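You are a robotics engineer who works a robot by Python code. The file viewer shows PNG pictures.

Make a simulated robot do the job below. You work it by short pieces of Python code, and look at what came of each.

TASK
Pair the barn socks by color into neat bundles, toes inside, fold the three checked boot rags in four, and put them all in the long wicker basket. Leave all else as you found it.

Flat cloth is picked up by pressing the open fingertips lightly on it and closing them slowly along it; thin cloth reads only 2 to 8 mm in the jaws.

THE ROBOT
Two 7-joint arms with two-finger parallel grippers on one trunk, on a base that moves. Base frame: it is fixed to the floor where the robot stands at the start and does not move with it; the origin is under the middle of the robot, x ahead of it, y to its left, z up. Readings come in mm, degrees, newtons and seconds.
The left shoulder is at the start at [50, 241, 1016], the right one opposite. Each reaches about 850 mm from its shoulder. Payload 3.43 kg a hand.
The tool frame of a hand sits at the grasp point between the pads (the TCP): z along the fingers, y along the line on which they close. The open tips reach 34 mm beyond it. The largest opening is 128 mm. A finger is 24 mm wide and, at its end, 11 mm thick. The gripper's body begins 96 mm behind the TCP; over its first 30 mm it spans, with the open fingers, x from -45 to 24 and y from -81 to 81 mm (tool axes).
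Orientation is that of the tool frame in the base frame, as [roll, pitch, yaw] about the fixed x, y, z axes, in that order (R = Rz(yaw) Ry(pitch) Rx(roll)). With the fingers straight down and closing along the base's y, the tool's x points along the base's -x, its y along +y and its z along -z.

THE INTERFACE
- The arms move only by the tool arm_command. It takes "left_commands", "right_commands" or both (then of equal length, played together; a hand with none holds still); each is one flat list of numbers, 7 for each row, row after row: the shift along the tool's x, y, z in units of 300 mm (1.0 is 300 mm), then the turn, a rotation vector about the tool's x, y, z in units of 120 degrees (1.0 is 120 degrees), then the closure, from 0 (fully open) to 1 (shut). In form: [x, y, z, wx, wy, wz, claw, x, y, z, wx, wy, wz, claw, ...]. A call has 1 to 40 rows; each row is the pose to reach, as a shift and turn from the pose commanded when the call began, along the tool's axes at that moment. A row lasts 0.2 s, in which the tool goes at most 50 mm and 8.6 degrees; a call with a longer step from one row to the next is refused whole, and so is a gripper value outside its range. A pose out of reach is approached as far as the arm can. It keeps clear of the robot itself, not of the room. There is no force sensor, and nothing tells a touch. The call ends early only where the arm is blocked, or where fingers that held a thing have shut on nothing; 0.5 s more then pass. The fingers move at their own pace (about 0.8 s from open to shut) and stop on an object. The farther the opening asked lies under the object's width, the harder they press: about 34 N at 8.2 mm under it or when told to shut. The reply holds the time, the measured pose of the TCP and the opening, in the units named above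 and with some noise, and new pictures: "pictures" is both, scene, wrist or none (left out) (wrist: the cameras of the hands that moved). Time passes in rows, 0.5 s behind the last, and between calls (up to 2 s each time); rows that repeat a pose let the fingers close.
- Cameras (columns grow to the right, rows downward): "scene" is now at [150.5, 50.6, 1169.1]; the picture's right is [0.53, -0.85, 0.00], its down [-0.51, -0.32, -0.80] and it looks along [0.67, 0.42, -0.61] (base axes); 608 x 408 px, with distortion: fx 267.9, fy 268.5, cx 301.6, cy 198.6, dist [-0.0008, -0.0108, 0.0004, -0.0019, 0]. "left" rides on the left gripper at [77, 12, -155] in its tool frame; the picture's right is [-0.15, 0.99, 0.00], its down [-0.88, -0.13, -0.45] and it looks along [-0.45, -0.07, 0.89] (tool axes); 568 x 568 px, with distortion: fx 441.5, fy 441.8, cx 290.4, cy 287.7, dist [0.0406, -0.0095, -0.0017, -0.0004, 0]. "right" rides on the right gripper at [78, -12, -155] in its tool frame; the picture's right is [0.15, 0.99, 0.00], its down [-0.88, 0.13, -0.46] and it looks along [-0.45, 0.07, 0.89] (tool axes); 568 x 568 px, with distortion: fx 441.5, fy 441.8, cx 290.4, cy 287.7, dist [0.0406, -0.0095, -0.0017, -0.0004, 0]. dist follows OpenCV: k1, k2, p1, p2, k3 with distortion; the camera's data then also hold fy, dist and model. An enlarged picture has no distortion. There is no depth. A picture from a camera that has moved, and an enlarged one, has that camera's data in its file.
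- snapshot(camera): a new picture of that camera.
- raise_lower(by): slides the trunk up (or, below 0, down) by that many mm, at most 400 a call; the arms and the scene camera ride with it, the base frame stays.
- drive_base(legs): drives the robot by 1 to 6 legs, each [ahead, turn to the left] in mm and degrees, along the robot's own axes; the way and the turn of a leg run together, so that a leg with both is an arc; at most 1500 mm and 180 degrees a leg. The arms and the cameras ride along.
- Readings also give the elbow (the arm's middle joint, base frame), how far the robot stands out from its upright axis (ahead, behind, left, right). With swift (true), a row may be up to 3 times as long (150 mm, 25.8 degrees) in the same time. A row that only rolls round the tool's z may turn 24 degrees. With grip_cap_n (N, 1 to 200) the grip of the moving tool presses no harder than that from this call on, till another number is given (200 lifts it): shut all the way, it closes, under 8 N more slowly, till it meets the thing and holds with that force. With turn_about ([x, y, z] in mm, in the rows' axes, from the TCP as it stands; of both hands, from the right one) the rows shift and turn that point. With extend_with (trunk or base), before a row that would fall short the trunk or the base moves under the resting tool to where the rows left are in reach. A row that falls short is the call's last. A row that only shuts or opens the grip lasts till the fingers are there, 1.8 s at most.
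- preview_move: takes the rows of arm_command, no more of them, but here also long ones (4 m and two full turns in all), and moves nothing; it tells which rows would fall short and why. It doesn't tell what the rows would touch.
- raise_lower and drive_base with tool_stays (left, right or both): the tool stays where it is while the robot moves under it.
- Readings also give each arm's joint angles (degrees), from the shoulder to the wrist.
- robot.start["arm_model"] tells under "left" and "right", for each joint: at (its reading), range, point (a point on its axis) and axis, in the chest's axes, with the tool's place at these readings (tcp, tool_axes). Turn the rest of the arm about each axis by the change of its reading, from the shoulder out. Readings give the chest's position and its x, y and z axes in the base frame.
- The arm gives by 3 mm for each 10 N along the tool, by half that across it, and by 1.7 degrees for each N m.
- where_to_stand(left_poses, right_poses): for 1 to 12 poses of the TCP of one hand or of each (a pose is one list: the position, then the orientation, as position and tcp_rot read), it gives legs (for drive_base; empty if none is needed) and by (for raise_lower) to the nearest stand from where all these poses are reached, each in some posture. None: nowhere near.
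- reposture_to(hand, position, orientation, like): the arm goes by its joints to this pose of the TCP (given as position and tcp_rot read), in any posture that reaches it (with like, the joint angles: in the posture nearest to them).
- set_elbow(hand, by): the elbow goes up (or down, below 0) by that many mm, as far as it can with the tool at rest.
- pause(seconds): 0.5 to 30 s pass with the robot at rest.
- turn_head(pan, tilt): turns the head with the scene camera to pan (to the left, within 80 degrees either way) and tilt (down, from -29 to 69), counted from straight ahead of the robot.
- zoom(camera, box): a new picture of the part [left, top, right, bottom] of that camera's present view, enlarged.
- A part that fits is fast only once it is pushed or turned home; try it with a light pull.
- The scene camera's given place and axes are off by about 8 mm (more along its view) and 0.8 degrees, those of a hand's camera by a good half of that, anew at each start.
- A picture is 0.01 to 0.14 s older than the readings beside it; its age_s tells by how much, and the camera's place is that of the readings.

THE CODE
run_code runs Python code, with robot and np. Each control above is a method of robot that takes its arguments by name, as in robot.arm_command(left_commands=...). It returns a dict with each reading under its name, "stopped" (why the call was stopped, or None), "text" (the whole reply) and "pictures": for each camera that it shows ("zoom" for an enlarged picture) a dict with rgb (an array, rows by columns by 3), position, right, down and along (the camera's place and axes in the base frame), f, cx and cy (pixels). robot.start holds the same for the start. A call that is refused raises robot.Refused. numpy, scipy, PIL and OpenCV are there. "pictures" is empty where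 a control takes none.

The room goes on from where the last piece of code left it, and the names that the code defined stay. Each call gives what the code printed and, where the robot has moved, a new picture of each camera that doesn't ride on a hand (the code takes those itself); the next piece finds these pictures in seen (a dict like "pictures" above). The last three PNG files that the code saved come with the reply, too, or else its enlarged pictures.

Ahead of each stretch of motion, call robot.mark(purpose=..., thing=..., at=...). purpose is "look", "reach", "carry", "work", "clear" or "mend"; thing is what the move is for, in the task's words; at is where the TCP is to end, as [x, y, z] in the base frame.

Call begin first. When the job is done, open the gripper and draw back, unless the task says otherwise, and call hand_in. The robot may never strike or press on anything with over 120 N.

Request:
begin()

```text
The code runs in /workdir/runs/start0.
t: 0.0
left_position: [475.4, 393.4, 978.4]
left_tcp_rot: [180.0, 0.3, 179.9]
left_width: 128.1
left_joint angles: [-34.0, 131.7, 39.5, 80.2, 123.3, -93.0, 16.7]
left_elbow: [183.0, 464.0, 1187.0]
right_position: [372.5, -11.2, 1023.4]
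right_tcp_rot: [180.0, 0.0, -180.0]
right_width: 128.1
right_joint angles: [129.4, 13.7, -93.1, 88.6, -51.7, 97.1, -103.7]
right_elbow: [287.0, -295.0, 1210.0]
trunk travel left (down, up): [-188.0, 213.0]
robot x, y, heading: [0.9, 1.5, 0.1]
stands out: [520.0, 280.0, 540.0, 350.0]
chest position: [0.0, 0.0, 1016.4]
chest axes: [[1.0, 0.0, 0.0], [0.0, 1.0, 0.0], [0.0, 0.0, 1.0]]
head pan, tilt: [32.2, 37.3]
at 0 s; pictures: scene
```

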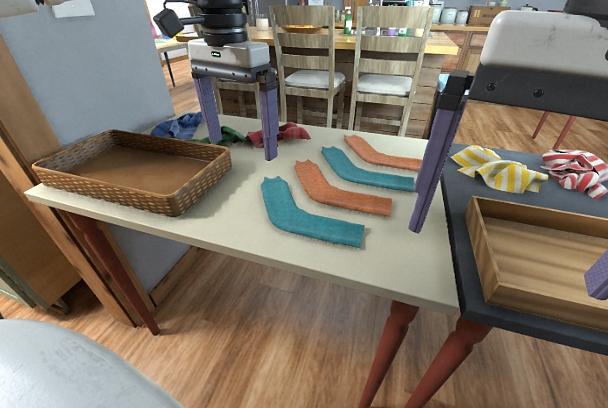

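```python
import numpy as np, cv2
from PIL import Image
print({k:v for k,v in robot.start.items() if k not in ('pictures','arm_model')})
print(robot.start['arm_model'])
p=robot.start['pictures']['scene']
print({k:v for k,v in p.items() if k!='rgb'})
def save(p,name,scale=1):
    im=Image.fromarray(p['rgb'])
    if scale!=1: im=im.resize((int(im.width*scale),int(im.height*scale)),Image.LANCZOS)
    im.save(name)
l=robot.snapshot(camera='left'); r=robot.snapshot(camera='right')
save(l['pictures']['left'],'l.png',1.5); save(r['pictures']['right'],'r.png',1.5); save(p,'s.png',2.5)
print({k:v for k,v in l['pictures']['left'].items() if k!='rgb'})
```

```text
{'stopped': None, 'text': 't: 0.0\nleft_position: [475.4, 393.4, 978.4]\nleft_tcp_rot: [180.0, 0.3, 179.9]\nleft_width: 128.1\nleft_joint angles: [-34.0, 131.7, 39.5, 80.2, 123.3, -93.0, 16.7]\nleft_elbow: [183.0, 464.0, 1187.0]\nright_position: [372.5, -11.2, 1023.4]\nright_tcp_rot: [180.0, 0.0, -180.0]\nright_width: 128.1\nright_joint angles: [129.4, 13.7, -93.1, 88.6, -51.7, 97.1, -103.7]\nright_elbow: [287.0, -295.0, 1210.0]\ntrunk travel left (down, up): [-188.0, 213.0]\nrobot x, y, heading: [0.9, 1.5, 0.1]\nstands out: [520.0, 280.0, 540.0, 350.0]\nchest position: [0.0, 0.0, 1016.4]\nchest axes: [[1.0, 0.0, 0.0], [0.0, 1.0, 0.0], [0.0, 0.0, 1.0]]\nhead pan, tilt: [32.2, 37.3]', 't': 0.0, 'left_position': [475.4, 393.4, 978.4], 'left_tcp_rot': [180.0, 0.3, 179.9], 'left_width': 128.1, 'left_joint angles': [-34.0, 131.7, 39.5, 80.2, 123.3, -93.0, 16.7], 'left_elbow': [183.0, 464.0, 1187.0], 'right_position': [372.5, -11.2, 1023.4], 'right_tcp_rot': [180.0, 0.0, -180.0], 'right_width': 128.1, 'right_joint angles': [129.4, 13.7, -93.1, 88.6, -51.7, 97.1, -103.7], 'right_elbow': [287.0, -295.0, 1210.0], 'trunk travel left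 (down, up)': [-188.0, 213.0], 'robot x, y, heading': [0.9, 1.5, 0.1], 'stands out': [520.0, 280.0, 540.0, 350.0], 'chest position': [0.0, 0.0, 1016.4], 'chest axes': [[1.0, 0.0, 0.0], [0.0, 1.0, 0.0], [0.0, 0.0, 1.0]], 'head pan, tilt': [32.2, 37.3]}
{'left': {'at': [-34.01, 131.68, 39.47, 80.21, 123.35, -92.97, 16.71], 'range': [[-66.0, 170.0], [-23.0, 147.0], [-147.0, 147.0], [2.0, 144.0], [-164.0, 164.0], [-115.0, 115.0], [-172.0, 172.0]], 'point': [[50.0, 176.7, 0.0], [50.0, 241.1, 0.0], [84.6, 310.6, 51.3], [183.4, 464.2, 170.1], [279.4, 452.6, 186.5], [474.3, 393.5, 198.0], [474.5, 393.5, 143.0]], 'axis': [[0.0, -1.0, 0.0], [0.829, 0.0, -0.5593], [-0.3719, -0.7468, -0.5513], [0.2045, 0.5134, -0.8334], [-0.9555, 0.2896, -0.0561], [-0.29, -0.957, -0.0011], [-0.0044, 0.0002, 1.0]], 'slides': [False, False, False, False, False, False, False], 'tcp': [475.3, 393.4, -38.0], 'tool_axes': [[-1.0, 0.0026, -0.0044], [0.0026, 1.0, -0.0001], [0.0044, -0.0002, -1.0]]}, 'right': {'at': [129.44, 13.71, -93.1, 88.58, -51.74, 97.09, -103.72], 'range': [[-66.0, 170.0], [-23.0, 147.0], [-147.0, 147.0], [2.0, 144.0], [-164.0, 164.0], [-115.0, 115.0], [-172.0, 172.0]], 'point': [[50.0, -176.8, 0.0], [50.0, -241.2, 0.0], [119.8, -263.2, 57.4], [286.9, -295.2, 193.5], [324.4, -207.9, 217.7], [372.5, -11.3, 242.9], [372.5, -11.3, 187.9]], 'axis': [[0.0, -1.0, 0.0], [0.6353, 0.0, -0.7723], [0.7502, -0.2371, 0.6172], [-0.6245, 0.0526, 0.7793], [0.2357, 0.9639, 0.1238], [-0.9714, 0.2376, 0.0002], [-0.0001, 0.0004, -1.0]], 'slides': [False, False, False, False, False, False, False], 'tcp': [372.5, -11.2, 6.9], 'tool_axes': [[-1.0, 0.0004, 0.0001], [0.0004, 1.0, 0.0004], [-0.0001, 0.0004, -1.0]]}}
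{'position': array([ 150.5,   50.6, 1169.1]), 'right': array([ 0.5326, -0.8464,  0.    ]), 'down': array([-0.513 , -0.3228, -0.7953]), 'along': array([ 0.6731,  0.4236, -0.6062]), 'f': 267.9, 'cx': 301.6, 'cy': 198.6, 'fy': 268.5, 'dist': array([-0.0008, -0.0108,  0.0004, -0.0019,  0.    ]), 'model': 'radial', 'age_s': 0.048}
{'position': array([ 397.5,  405.5, 1134.4]), 'right': array([1.484e-01, 9.889e-01, 6.000e-04]), 'down': array([ 0.8777, -0.1319,  0.4608]), 'along': array([ 0.4557, -0.0678, -0.8875]), 'f': 441.5, 'cx': 290.4, 'cy': 287.7, 'fy': 441.8, 'dist': array([ 0.0406, -0.0095, -0.0017, -0.0004,  0.    ]), 'model': 'radial', 'age_s': 0.043}
at 0 s; pictures: l.png, r.png, s.png
```

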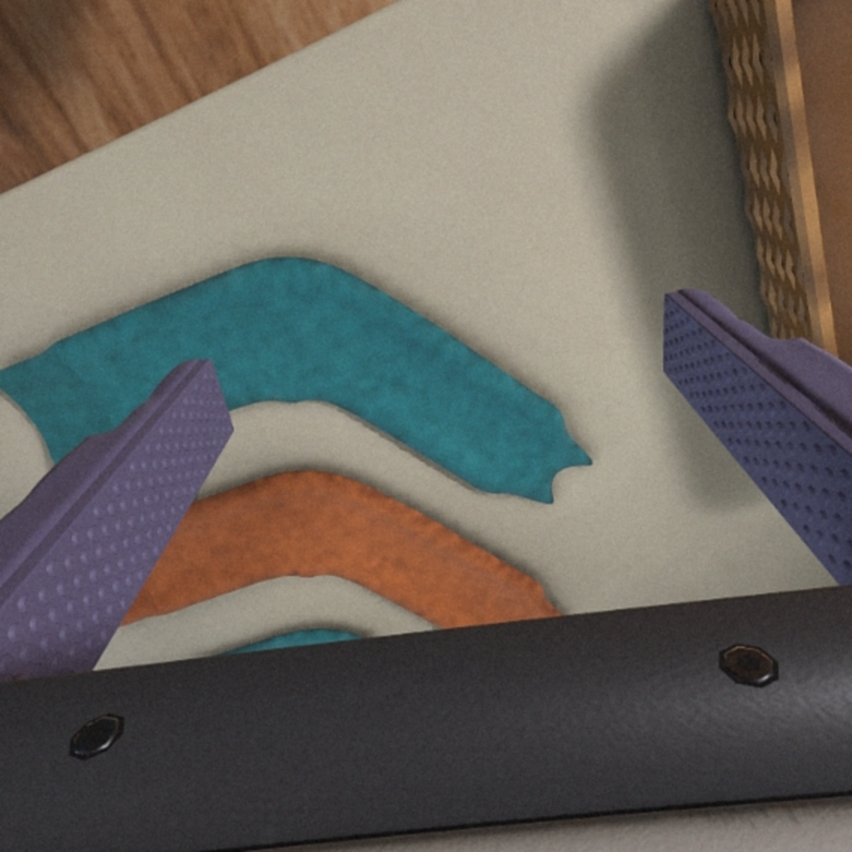

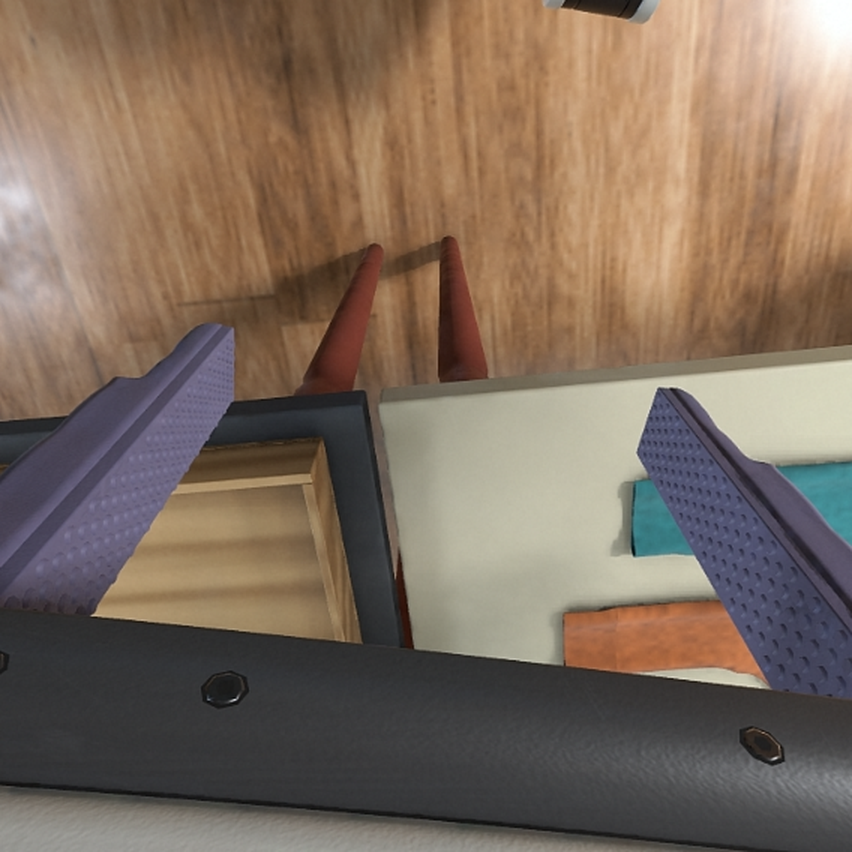

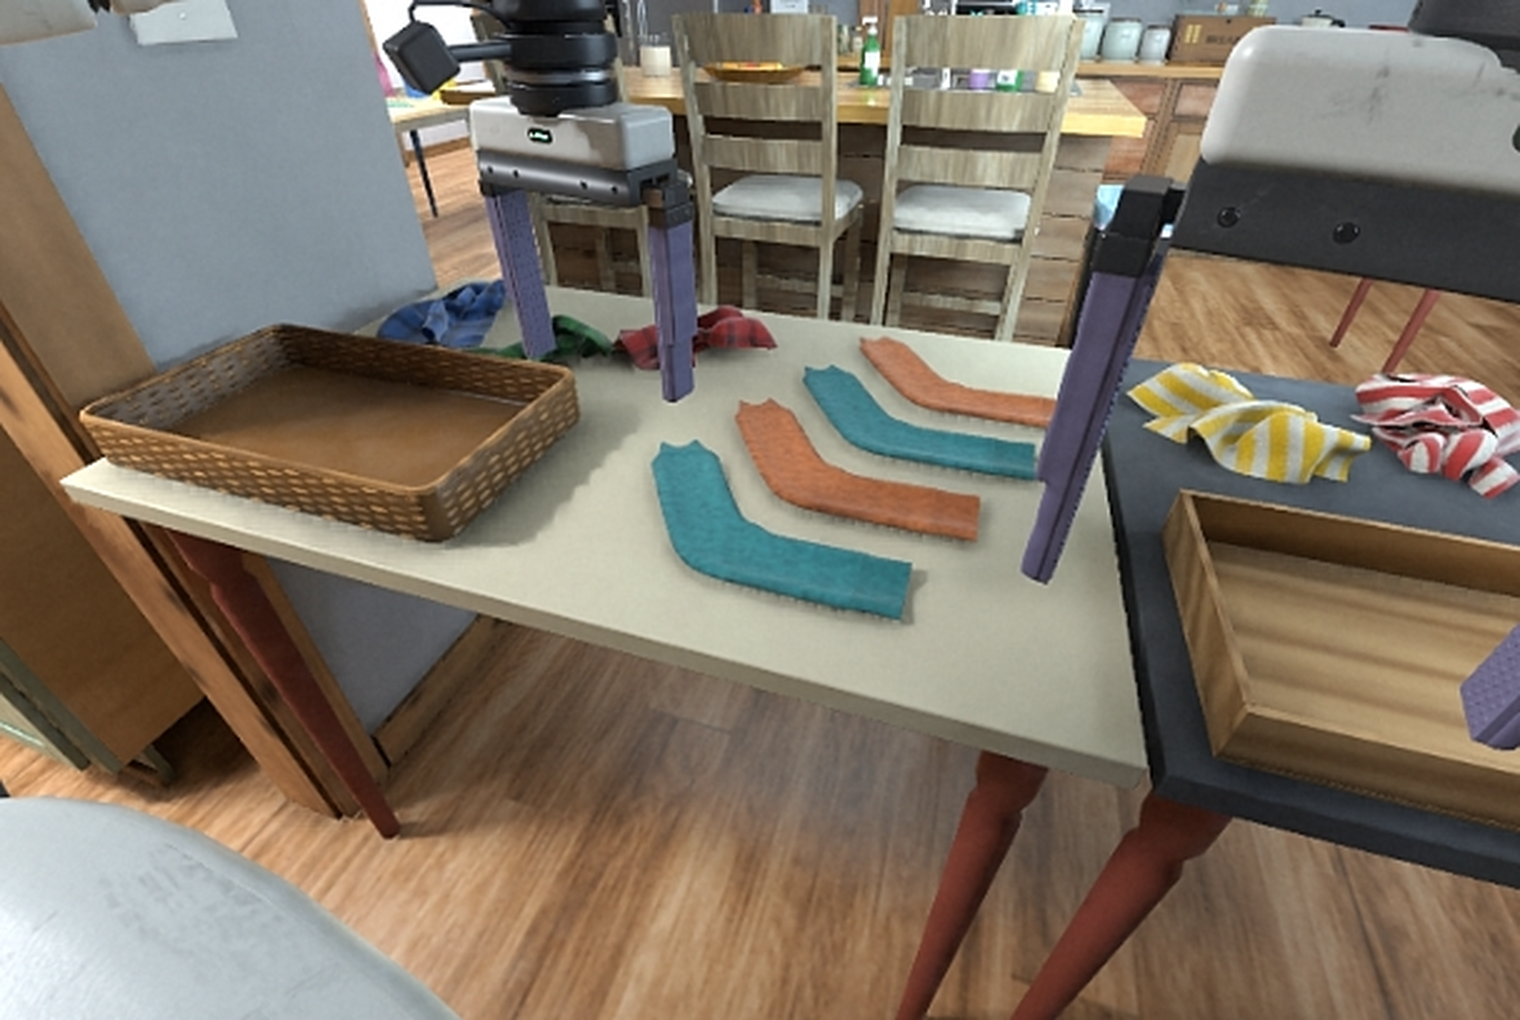

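```python
z1=robot.zoom(camera='scene',box=[140,90,320,180]); save(z1['pictures']['zoom'],'z1.png',1)
print(z1['pictures']['zoom']['rgb'].shape,{k:v for k,v in z1['pictures']['zoom'].items() if k!='rgb'})
z2=robot.zoom(camera='scene',box=[245,120,435,260]); save(z2['pictures']['zoom'],'z2.png',1)
z3=robot.zoom(camera='scene',box=[30,0,120,50]); save(z3['pictures']['zoom'],'z3.png',1)
```

```text
(410, 608, 3) {'position': array([ 150.5,   50.6, 1169.1]), 'right': array([ 0.5326, -0.8464,  0.    ]), 'down': array([-0.513 , -0.3228, -0.7953]), 'along': array([ 0.6731,  0.4236, -0.6062]), 'f': 904.6, 'cx': 545.5, 'cy': 419.3, 'age_s': 0.048}
at 0 s; pictures: z1.png, z2.png, z3.png
```

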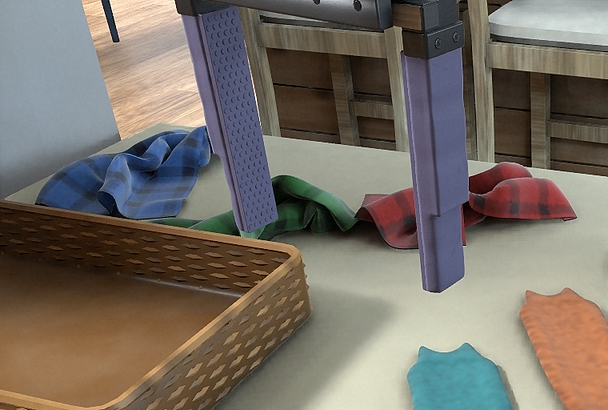

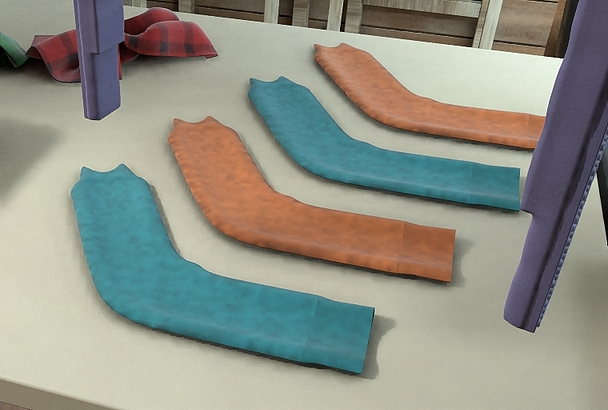

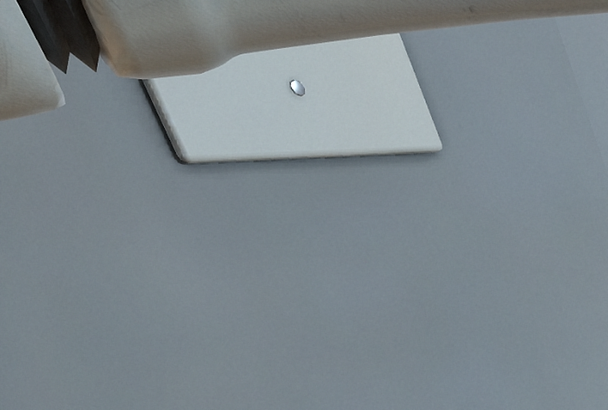

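```python
S0=robot.start['pictures']['scene']; L0=l['pictures']['left']; R0=r['pictures']['right']
robot.mark(purpose='look',thing='long wicker basket and checked boot rags',at=[372.5,-11.2,1023.4])
h=robot.turn_head(pan=-30,tilt=35)
S1=h['pictures']['scene']; save(S1,'s.png',2.5)
print(h['text'])
```

```text
t: 1.7
left_position: [475.4, 393.4, 978.4]
left_tcp_rot: [180.0, 0.3, 179.9]
left_width: 128.1
left_joint angles: [-34.0, 131.7, 39.5, 80.2, 123.3, -93.0, 16.7]
left_elbow: [183.0, 464.0, 1187.0]
right_position: [372.5, -11.2, 1023.4]
right_tcp_rot: [180.0, 0.0, -180.0]
right_width: 128.1
right_joint angles: [129.4, 13.7, -93.1, 88.6, -51.7, 97.1, -103.7]
right_elbow: [287.0, -295.0, 1210.0]
trunk travel left (down, up): [-188.0, 213.0]
robot x, y, heading: [0.9, 1.5, 0.1]
stands out: [520.0, 280.0, 540.0, 350.0]
chest position: [0.0, 0.0, 1016.4]
chest axes: [[1.0, 0.0, 0.0], [0.0, 1.0, 0.0], [0.0, 0.0, 1.0]]
head pan, tilt: [-30.0, 35.0]
at 2 s; pictures: scene, s.png
```

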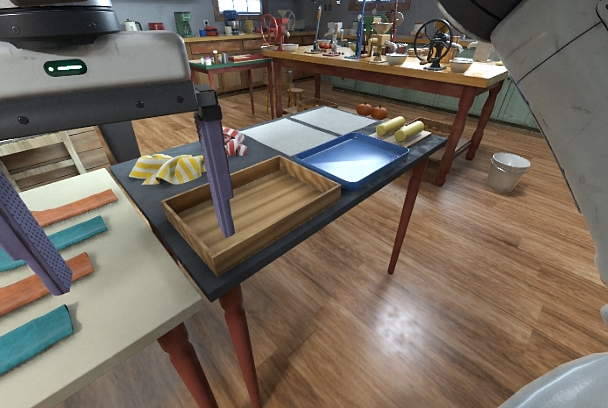

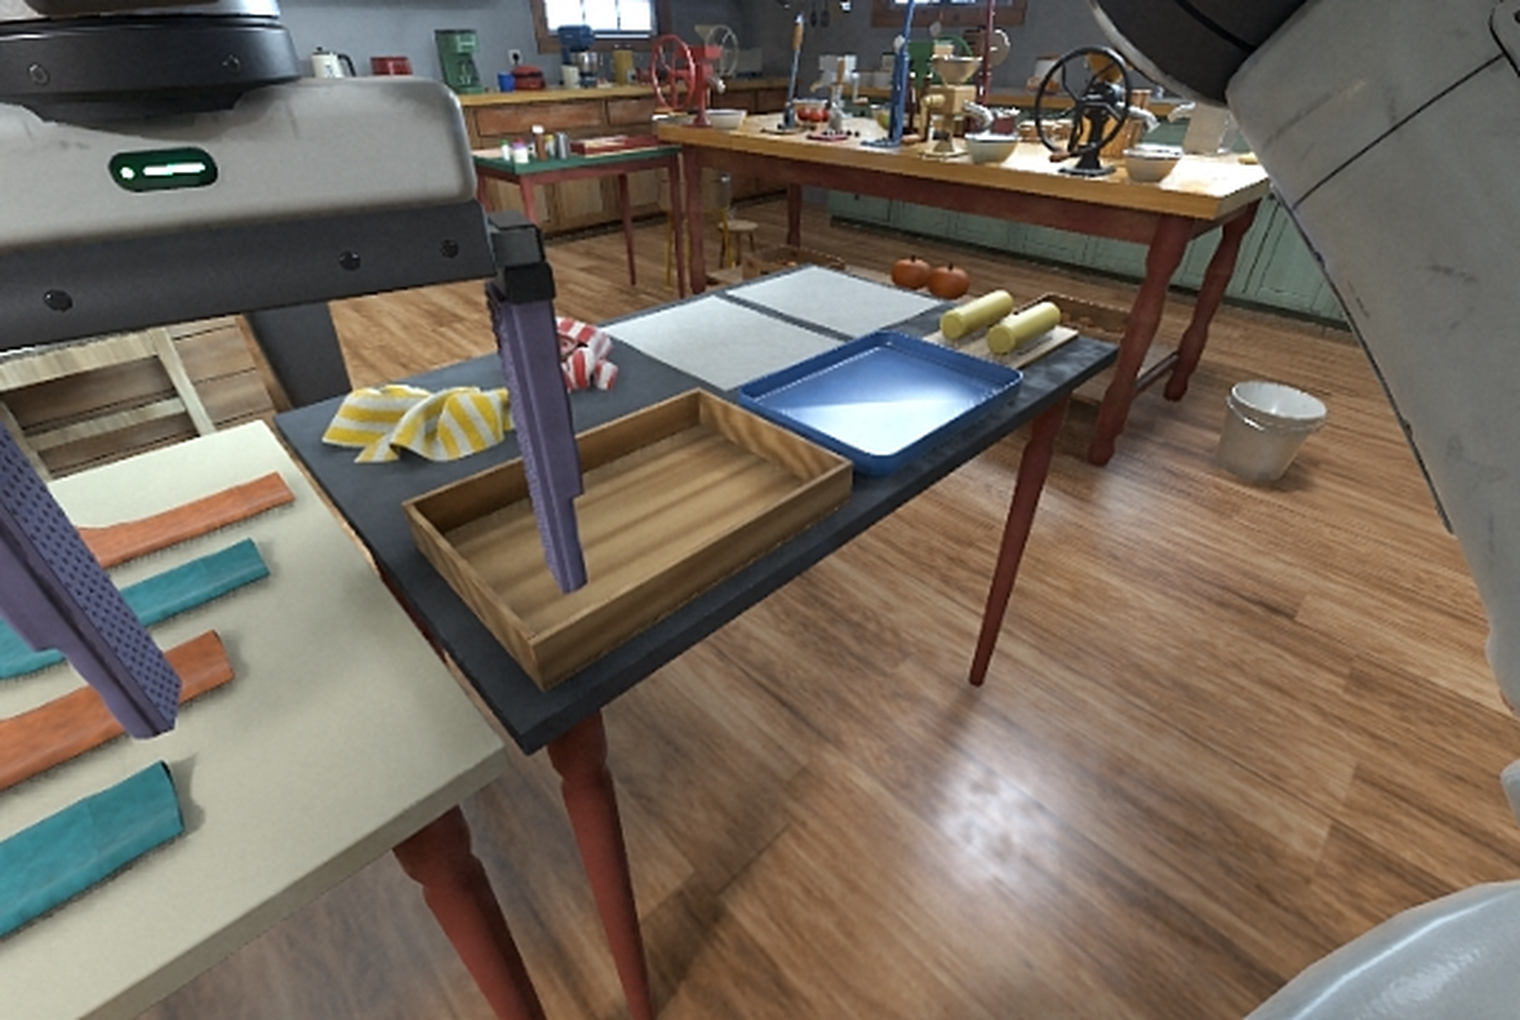

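```python
from scipy.spatial.transform import Rotation as Rot
def KD(p):
    K=np.array([[p['f'],0,p['cx']],[0,p.get('fy',p['f']),p['cy']],[0,0,1.]])
    D=np.array(p['dist'],float) if 'dist' in p and p['dist'] is not None else np.zeros(5)
    return K,D
def camR(p):
    M=np.stack([p['right'],p['down'],p['along']],1).astype(float)
    U,_,Vt=np.linalg.svd(M); return U@Vt
def ray(p,u,v):
    K,D=KD(p)
    x=cv2.undistortPoints(np.array([[[u,v]]],float),K,D)[0,0]
    d=camR(p)@np.array([x[0],x[1],1.]); return np.array(p['position'],float),d/np.linalg.norm(d)
def onz(p,u,v,z):
    o,d=ray(p,u,v); return o+d*(z-o[2])/d[2]
def proj(p,X):
    K,D=KD(p); X=np.atleast_2d(np.array(X,float))
    Y=(X-np.array(p['position']))@camR(p)
    return cv2.projectPoints(Y,np.zeros(3),np.zeros(3),K,D)[0][:,0]
def tri(obs):
    A=np.zeros((3,3));b=np.zeros(3);rs=[]
    for p,u,v in obs:
        o,d=ray(p,u,v);M=np.eye(3)-np.outer(d,d);A+=M;b+=M@o;rs.append((o,M))
    X=np.linalg.solve(A,b); return X.round(1),[round(float(np.linalg.norm(M@(X-o))),1) for o,M in rs]
Z2=z2['pictures']['zoom']; Z1=z1['pictures']['zoom']
np.set_printoptions(suppress=True,precision=1,linewidth=160)
print('toe a',tri([(Z2,82,167),(L0,592/1.5,462/1.5)]))
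print('toe b',tri([(Z2,122,164),(L0,551/1.5,502/1.5)]))
print('cuff far',tri([(Z2,374,307),(R0,633/1.5,556/1.5),(S1,167/2.5,761/2.5)]))
print('cuff near',tri([(Z2,363,373),(R0,635/1.5,482/1.5),(S1,184/2.5,833/2.5)]))
print('cuff2 near',tri([(Z2,451,282),(R0,565/1.5,613/1.5),(S1,233/2.5,678/2.5)]))
print('table corner',tri([(S0,1146/2.5,768/2.5),(R0,381/1.5,403/1.5),(S1,505/2.5,745/2.5)]))
```

```text
toe a (array([625. , 472.5, 765.9]), [1.6, 1.6])
toe b (array([652.2, 444.9, 764.3]), [1.0, 1.0])
cuff far (array([578.1, 163. , 777. ]), [1.6, 6.1, 5.0])
cuff near (array([514.7, 146.9, 776. ]), [3.0, 6.2, 4.1])
cuff2 near (array([638.8, 125.9, 776.3]), [3.4, 6.6, 3.5])
table corner (array([487. , -36.8, 765.5]), [2.3, 5.2, 3.7])
at 2 s; pictures: none, as the robot has not moved
```

```python
def topview(p,z,xr,yr,s=1.0,grid=50,name=None):
    # picture: up = +x, left = +y
    xs=np.arange(xr[1],xr[0],-1/s); ys=np.arange(yr[1],yr[0],-1/s)
    X,Y=np.meshgrid(xs,ys,indexing='ij')
    P=np.stack([X,Y,np.full_like(X,z)],-1).reshape(-1,3)
    C=(P-np.array(p['position']))@camR(p)
    K,D=KD(p); x=C[:,0]/C[:,2]; y=C[:,1]/C[:,2]; r2=x*x+y*y
    f=1+D[0]*r2+D[1]*r2*r2+D[4]*r2**3
    xd=x*f+2*D[2]*x*y+D[3]*(r2+2*x*x); yd=y*f+D[2]*(r2+2*y*y)+2*D[3]*x*y
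    u=K[0,0]*xd+K[0,2]; v=K[1,1]*yd+K[1,2]
    bad=(C[:,2]<=0)|(r2>3.0); u[bad]=-10; v[bad]=-10
    im=cv2.remap(p['rgb'],u.reshape(X.shape).astype(np.float32),v.reshape(X.shape).astype(np.float32),cv2.INTER_CUBIC)
    im=np.ascontiguousarray(im)
    if grid:
        ov=im.copy()
        for gx in np.arange(np.ceil(xr[0]/grid)*grid,xr[1],grid):
            rr=int(round((xr[1]-gx)*s)); cv2.line(ov,(0,rr),(im.shape[1],rr),(255,255,255),1)
        for gy in np.arange(np.ceil(yr[0]/grid)*grid,yr[1],grid):
            cc=int(round((yr[1]-gy)*s)); cv2.line(ov,(cc,0),(cc,im.shape[0]),(255,255,255),1)
        im=cv2.addWeighted(ov,0.35,im,0.65,0)
        for gx in np.arange(np.ceil(xr[0]/grid)*grid,xr[1],grid):
            rr=int(round((xr[1]-gx)*s)); cv2.putText(im,str(int(gx)),(2,rr-2),0,0.42,(255,255,0),1,cv2.LINE_AA)
        for gy in np.arange(np.ceil(yr[0]/grid)*grid,yr[1],grid):
            cc=int(round((yr[1]-gy)*s)); cv2.putText(im,str(int(gy)),(cc+2,12),0,0.42,(255,255,0),1,cv2.LINE_AA)
    if name: Image.fromarray(im).save(name)
    return im
ZT=762
topview(S0,ZT,(350,1250),(-200,1200),1.0,name='t.png')
```

```text
at 2 s; pictures: t.png
```

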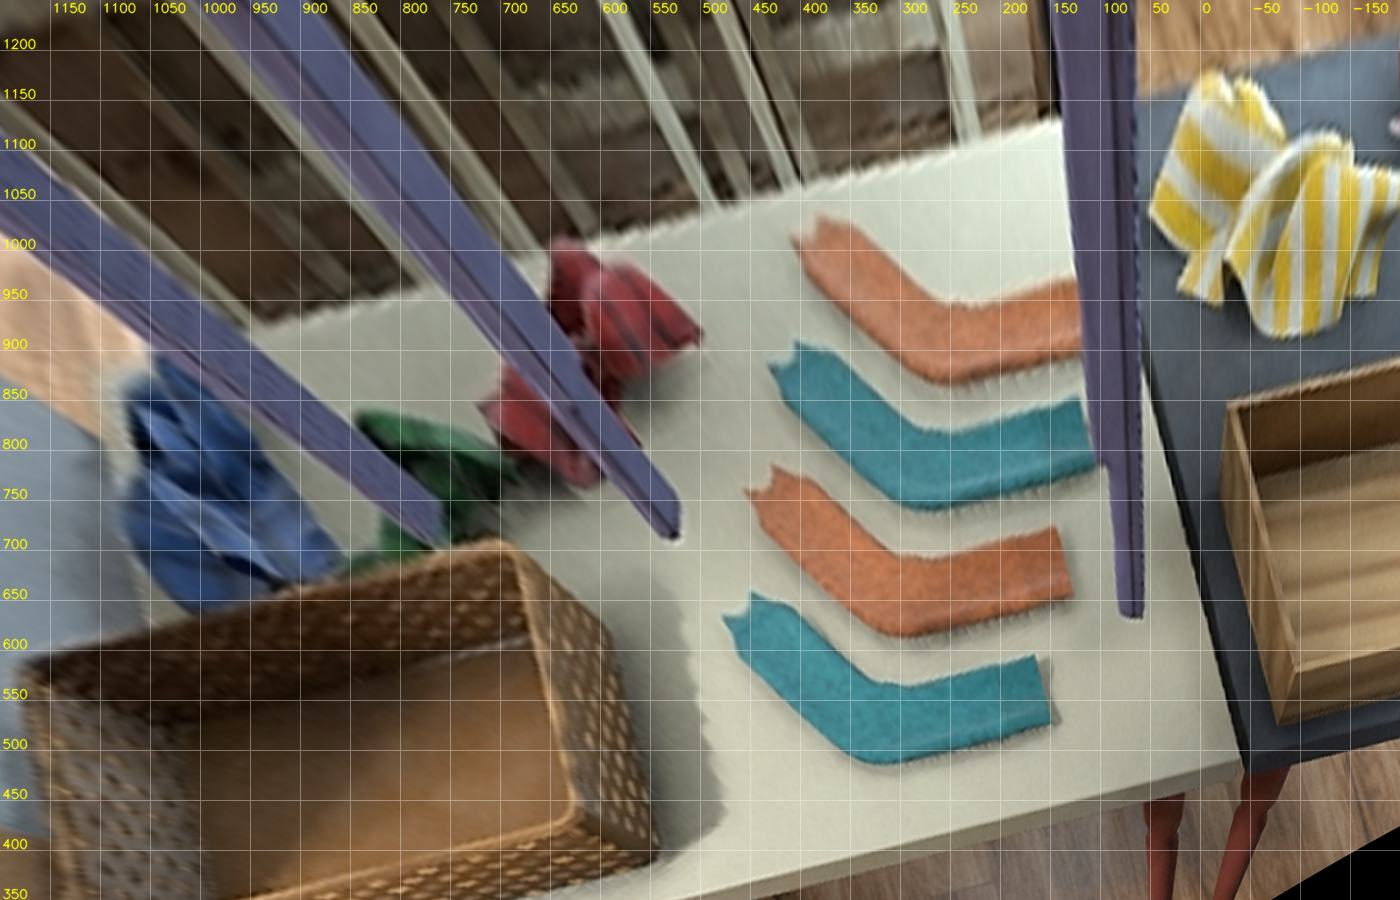

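```python
c_fr=onz(S0,1146/2.5,768/2.5,ZT); c_fl=onz(S0,61/2.5,483/2.5,ZT); c_bl=onz(Z1,160,124,ZT); c_br=onz(S1,267/2.5,420/2.5,ZT)
print(c_fr,c_fl,c_bl,c_br, onz(R0,381/1.5,403/1.5,ZT), onz(R0,850/1.5,364/1.5,ZT), onz(L0,0,194/1.5,ZT), onz(L0,403/1.5,0,ZT))
e=c_fl-c_fr; print(np.degrees(np.arctan2(-e[0],e[1])),np.linalg.norm(e),np.linalg.norm(c_br-c_fr))
print('wheel',onz(R0,600/1.5,15/1.5,50))
for nm,(u,v) in dict(fl=(78,415),bl=(277,324),br=(575,368),fr=(432,497)).items():
    print(nm,[onz(S0,u/2.5,v/2.5,ZT+h) for h in (60,70,80)])
print('bottom fr',onz(S0,435/2.5,543/2.5,ZT),'bottom fl',onz(S0,104/2.5,460/2.5,ZT),'bottom br',onz(S0,579/2.5,420/2.5,ZT))
print('legs',onz(S0,392/2.5,835/2.5,0),onz(R0,449/1.5,237/1.5,0),onz(R0,376/1.5,245/1.5,0))
print('wall',onz(S0,385/2.5,775/2.5,0),onz(S0,500/2.5,625/2.5,0),onz(S0,330/2.5,817/2.5,0),onz(S0,165/2.5,785/2.5,0),onz(S0,80/2.5,770/2.5,0))
```

```text
[491.5 -39.8 762. ] [239.2 957.  762. ] [ 871.4 1095.7  762. ] [1121.3  112.2  762. ] [489.6 -31.8 762. ] [416.3 273.2 762. ] [416.2 171.7 762. ] [362.  395.7 762. ]
14.207480535436899 1028.2406606283964 647.8383310482669
wheel [172.4 197.1  50. ]
fl [array([283.5, 954.3, 822. ]), array([279.7, 928.2, 832. ]), array([275.9, 902.2, 842. ])]
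bl [array([ 519. , 1010.3,  822. ]), array([508.3, 982.7, 832. ]), array([497.7, 955. , 842. ])]
br [array([631.5, 594.4, 822. ]), array([617.7, 578.7, 832. ]), array([603.8, 563.1, 842. ])]
fr [array([389.2, 525.2, 822. ]), array([382.3, 511.5, 832. ]), array([375.5, 497.8, 842. ])]
bottom fr [387.3 545.4 762. ] bottom fl [282.2 967.9 762. ] bottom br [618.4 588.5 762. ]
legs [297.3 883.5   0. ] [515.4  33.8   0. ] [547.5 -89.8   0. ]
wall [359.3 994.    0. ] [ 726.4 1102.6    0. ] [ 257.9 1004.7    0. ] [ 126.4 1320.5    0. ] [  50.6 1491.5    0. ]
at 2 s; pictures: none, as the robot has not moved
```

```python
TH=np.radians(14.2); TO=np.array([490.,-36.,0]); TU=np.array([np.cos(TH),np.sin(TH),0]); TV=np.array([-np.sin(TH),np.cos(TH),0]); EZ=np.array([0,0,1.])
RT=np.stack([TU,TV,EZ],1)
def W(u,v,h=0): return TO+u*TU+v*TV+(ZT+h)*EZ
def T(X): 
    y=(np.array(X,float)-TO)@RT; y[...,2]-=ZT; return y
def tcam(p):
    q=dict(p); q['position']=T(p['position'])
    for k in ('right','down','along'): q[k]=np.array(p[k])@RT
    return q
a=robot.zoom(camera='scene',box=[20,290,100,360])['pictures']['zoom']; save(a,'z1.png',1.5)
b=robot.zoom(camera='right',box=[360,300,480,460])['pictures']['zoom']; save(b,'z2.png',1.5)
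topview(tcam(S0),5,(-50,750),(-50,1100),1.2,name='t.png')
print(T([0,0,0]))
```

```text
[-466.2  155.1 -762. ]
at 2 s; pictures: z1.png, z2.png, t.png
```

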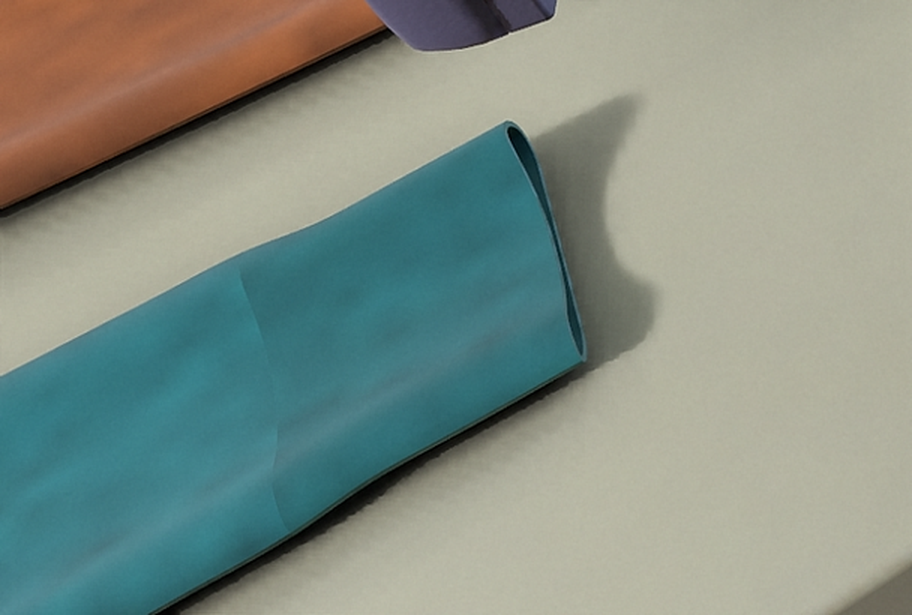

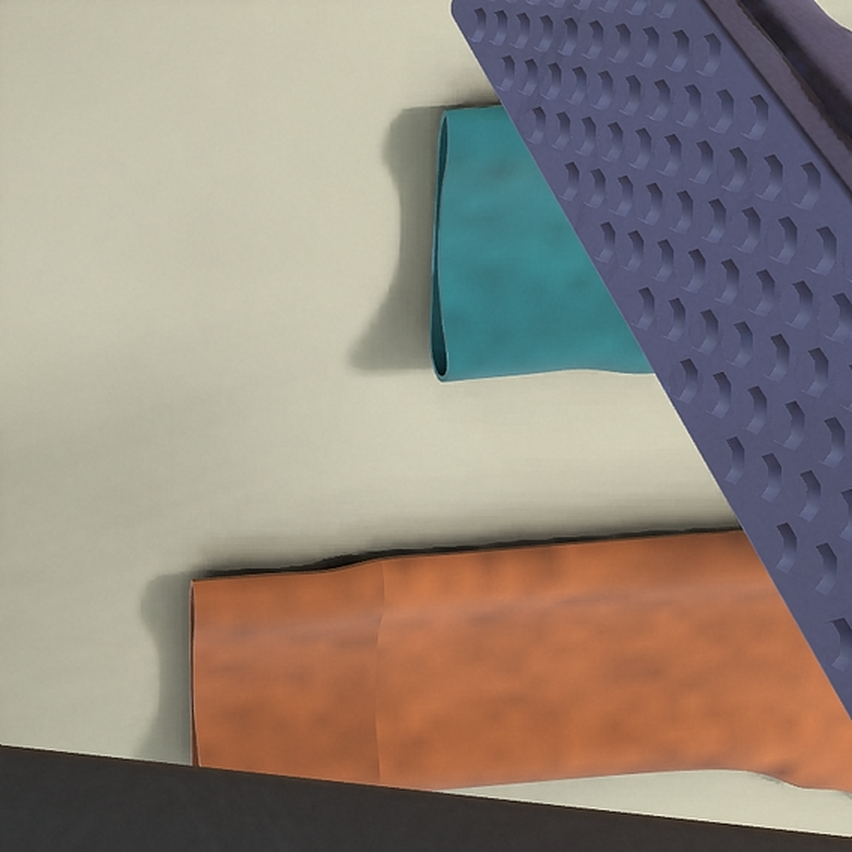

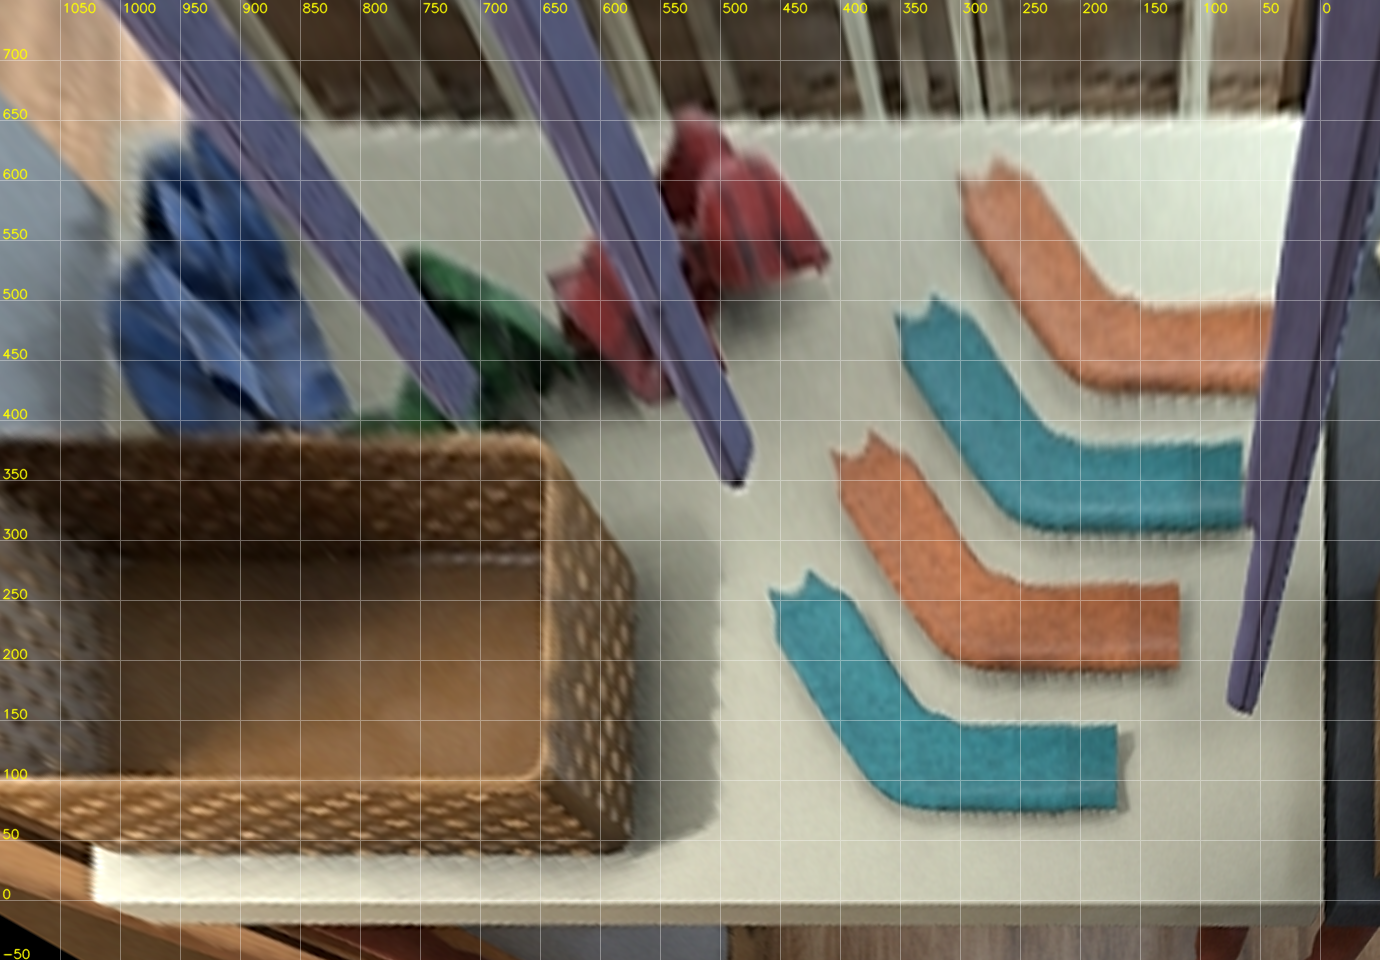

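```python
robot.mark(purpose='look',thing='barn socks on the table',at=[372.5,-11.2,1023.4])
h=robot.turn_head(pan=0,tilt=60)
S2=h['pictures']['scene']; save(S2,'s.png',2.5)
print({k:v for k,v in S2.items() if k!='rgb'})
```

```text
{'position': array([ 142. ,   -0.1, 1135.7]), 'right': array([-0., -1.,  0.]), 'down': array([-0.9,  0. , -0.5]), 'along': array([ 0.5, -0. , -0.9]), 'f': 267.9, 'cx': 301.6, 'cy': 198.6, 'fy': 268.5, 'dist': array([-0., -0.,  0., -0.,  0.]), 'model': 'radial', 'age_s': 0.039}
at 3 s; pictures: scene, s.png
```

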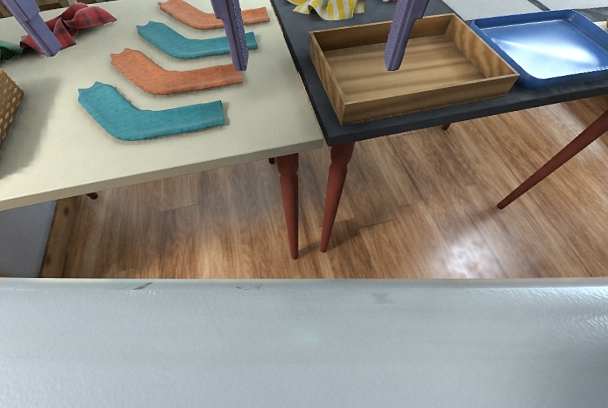

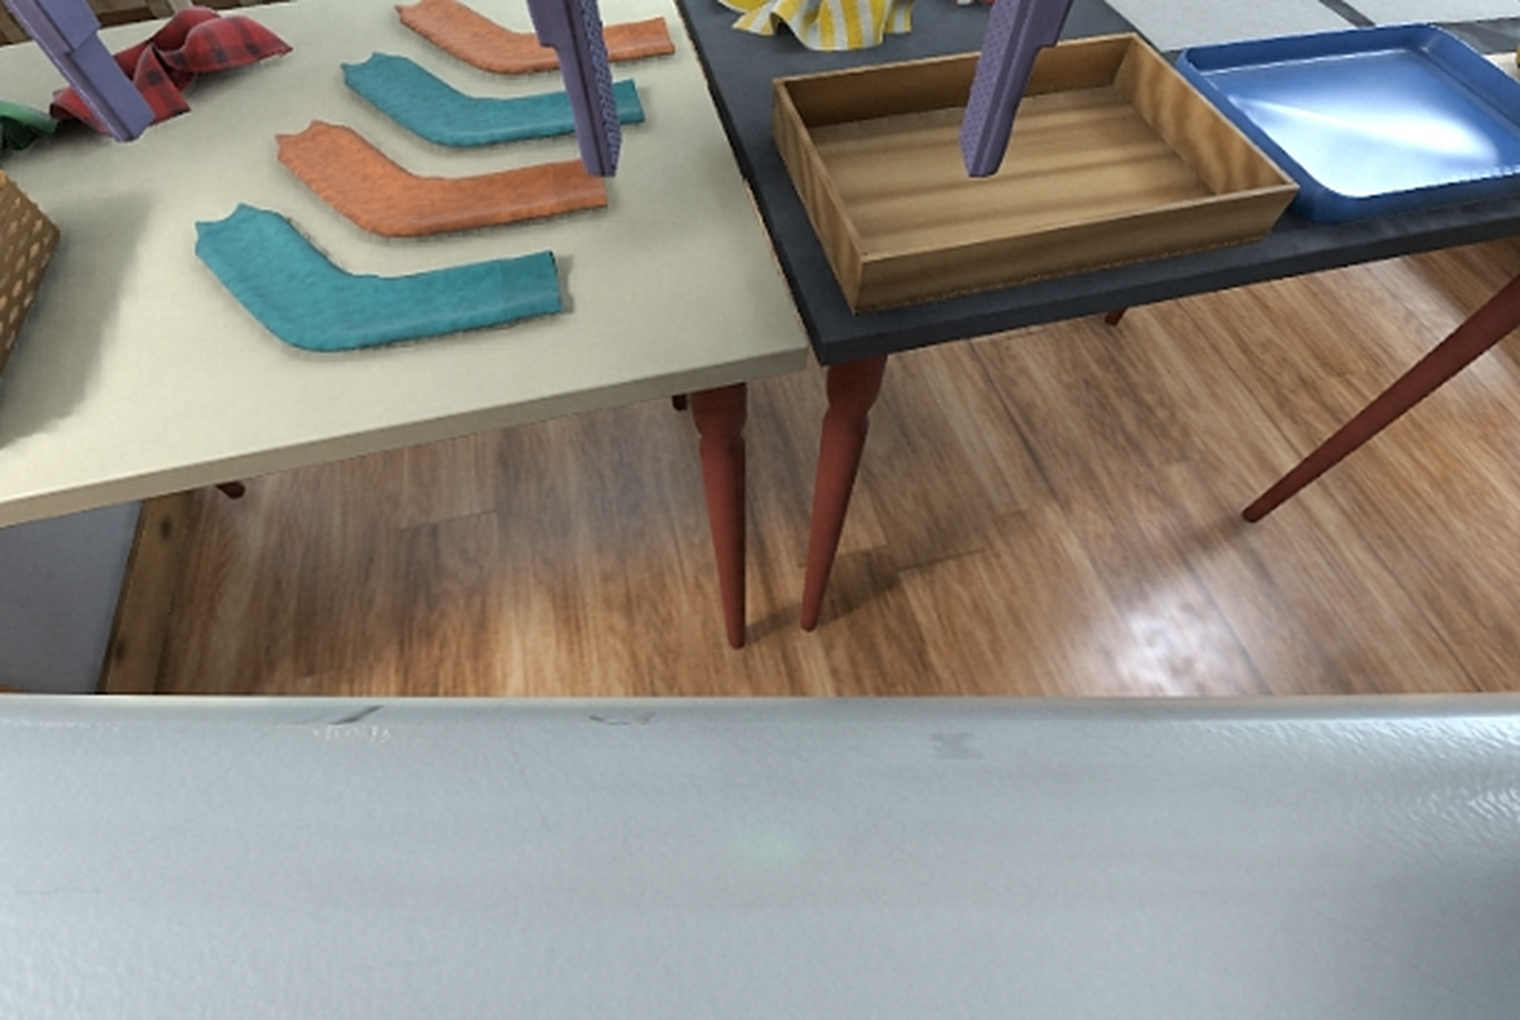

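```python
np.set_printoptions(suppress=True,precision=2,linewidth=170)
b=robot.zoom(camera='right',box=[330,0,470,60])['pictures']['zoom']; save(b,'z2.png',1.2)
topview(tcam(R0),-ZT,(-500,200),(-500,600),0.8,name='t.png')
print('leg',T(onz(S2,736/2.5,645/2.5,0)),T(onz(S2,808/2.5,628/2.5,0)),T(onz(S0,392/2.5,835/2.5,0)),T(onz(S2,240/2.5,492/2.5,0)))
print('skirting',T(onz(S2,190/2.5,560/2.5,0)),T(onz(S2,160/2.5,685/2.5,0)))
from scipy.optimize import least_squares
AM=robot.start['arm_model']
def fk(hand,q,full=False):
    m=AM[hand]; R=np.eye(3); t=np.zeros(3); pts=[]
    for i in range(7):
        p0=np.array(m['point'][i]); ax=np.array(m['axis'][i]); ax=ax/np.linalg.norm(ax)
        pts.append(R@p0+t)
        Ri=Rot.from_rotvec(ax*np.radians(q[i]-m['at'][i])).as_matrix()
        t=t+R@(p0-Ri@p0); R=R@Ri
    A=np.array(m['tool_axes']).T
    U,_,Vt=np.linalg.svd(A); A=U@Vt
    out=(R@np.array(m['tcp'])+t,R@A)
    return out+(np.array(pts),) if full else out
print(fk('left',AM['left']['at'],True))
print(robot.where_to_stand(left_poses=[list(W(500,330,30))+[180,0,194],list(W(230,430,30))+[180,0,194]],right_poses=[list(W(460,60,30))+[180,0,194],list(W(110,200,30))+[180,0,194]])['text'])
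```

```text
leg [  28.36   61.9  -762.  ] [  26.88  -68.02 -762.  ] [  38.79  938.66 -762.  ] [ 567.46  936.22 -762.  ]
skirting [ 434.71 1009.06 -762.  ] [ 199.14 1022.23 -762.  ]
(array([475.3, 393.4, -38. ]), array([[-1.,  0.,  0.],
       [ 0.,  1., -0.],
       [-0., -0., -1.]]), array([[ 50. , 176.7,   0. ],
       [ 50. , 241.1,   0. ],
       [ 84.6, 310.6,  51.3],
       [183.4, 464.2, 170.1],
       [279.4, 452.6, 186.5],
       [474.3, 393.5, 198. ],
       [474.5, 393.5, 143. ]]))
legs: None
by: None
at 3 s; pictures: scene, z2.png, t.png
```

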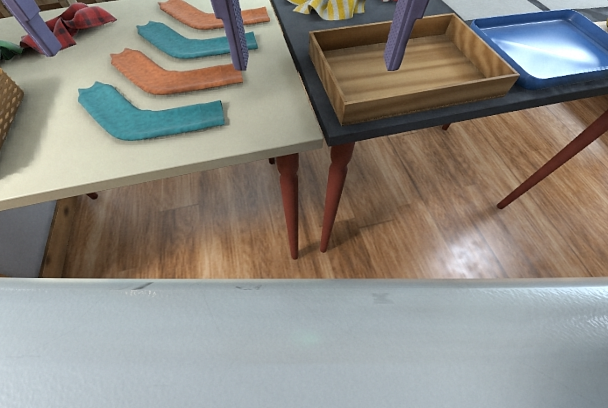

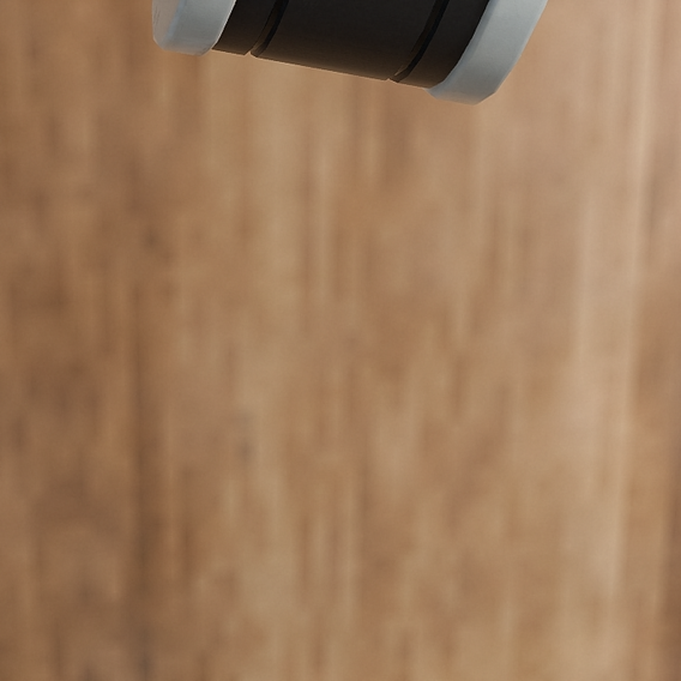

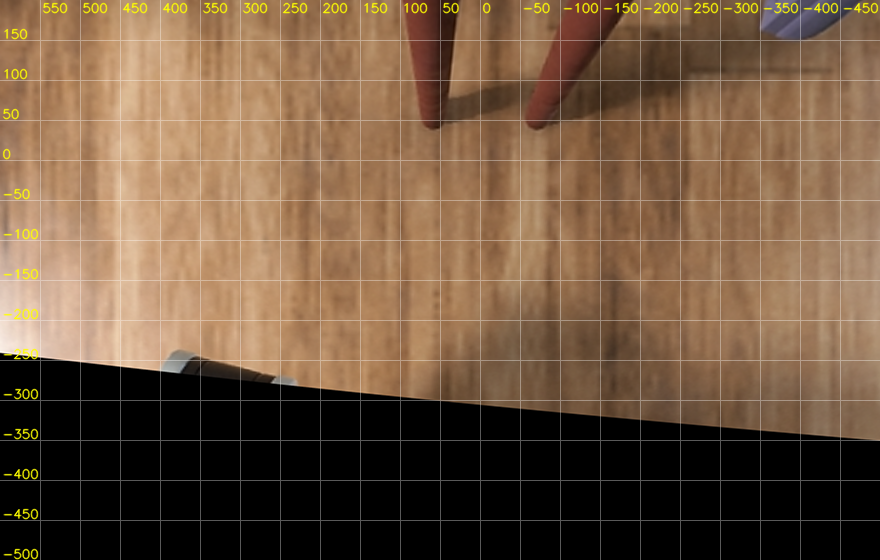

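```python
def RPY(R): return Rot.from_matrix(R).as_euler('xyz',degrees=True)
def ROT(rpy): return Rot.from_euler('xyz',rpy,degrees=True).as_matrix()
D0=np.diag([-1.,1,-1])
def ori(yaw=0,tilt=0,tdir=0):
    # table frame. yaw 0: closing along v, hand camera on the robot's side. tilt: fingers point toward direction tdir (deg from +u)
    Rz=Rot.from_euler('z',yaw,degrees=True).as_matrix()
    ax=np.array([np.sin(np.radians(tdir)),-np.cos(np.radians(tdir)),0])
    return RT@Rot.from_rotvec(ax*np.radians(tilt)).as_matrix()@Rz@D0
def legs_end(legs,x=0,y=0,h=0):
    h=np.radians(h)
    for d,a in legs:
        a=np.radians(a)
        c=d if abs(a)<1e-6 else 2*d/a*np.sin(a/2)
        x+=c*np.cos(h+a/2); y+=c*np.sin(h+a/2); h+=a
    return x,y,np.degrees(h)
for u in (250,300,350,400,450,500):
    o=list(RPY(ori()))
    w=robot.where_to_stand(left_poses=[list(W(u,560,30))+o],right_poses=[list(W(u,80,30))+o])
    if w['legs'] is None: print(u,None); continue
    x,y,hh=legs_end(w['legs']); print(u,w['legs'],w['by'],T([x,y,0])[:2],hh-14.2)
```

```text
250 [[0.0, 45.0], [318.2, 0.0], [0.0, -45.0]] 0.0 [-192.88  318.03] -14.2
300 [[0.0, 45.0], [318.2, 0.0], [0.0, -30.0]] 0.0 [-192.88  318.03] 0.8000000000000025
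350 [[0.0, 53.1], [375.0, 0.0], [0.0, -38.1]] 0.0 [-174.36  390.59] 0.8000000000000025
400 [[0.0, 53.1], [375.0, 0.0], [0.0, -38.1]] 0.0 [-174.36  390.59] 0.8000000000000025
450 [[0.0, 20.6], [1281.6, 0.0], [0.0, -5.6]] 0.0 [807.42 297.96] 0.8000000000000025
500 [[0.0, 25.0], [1241.5, 0.0], [0.0, -25.0]] -100.0 [753.31 387.73] -14.2
at 3 s; pictures: scene
```

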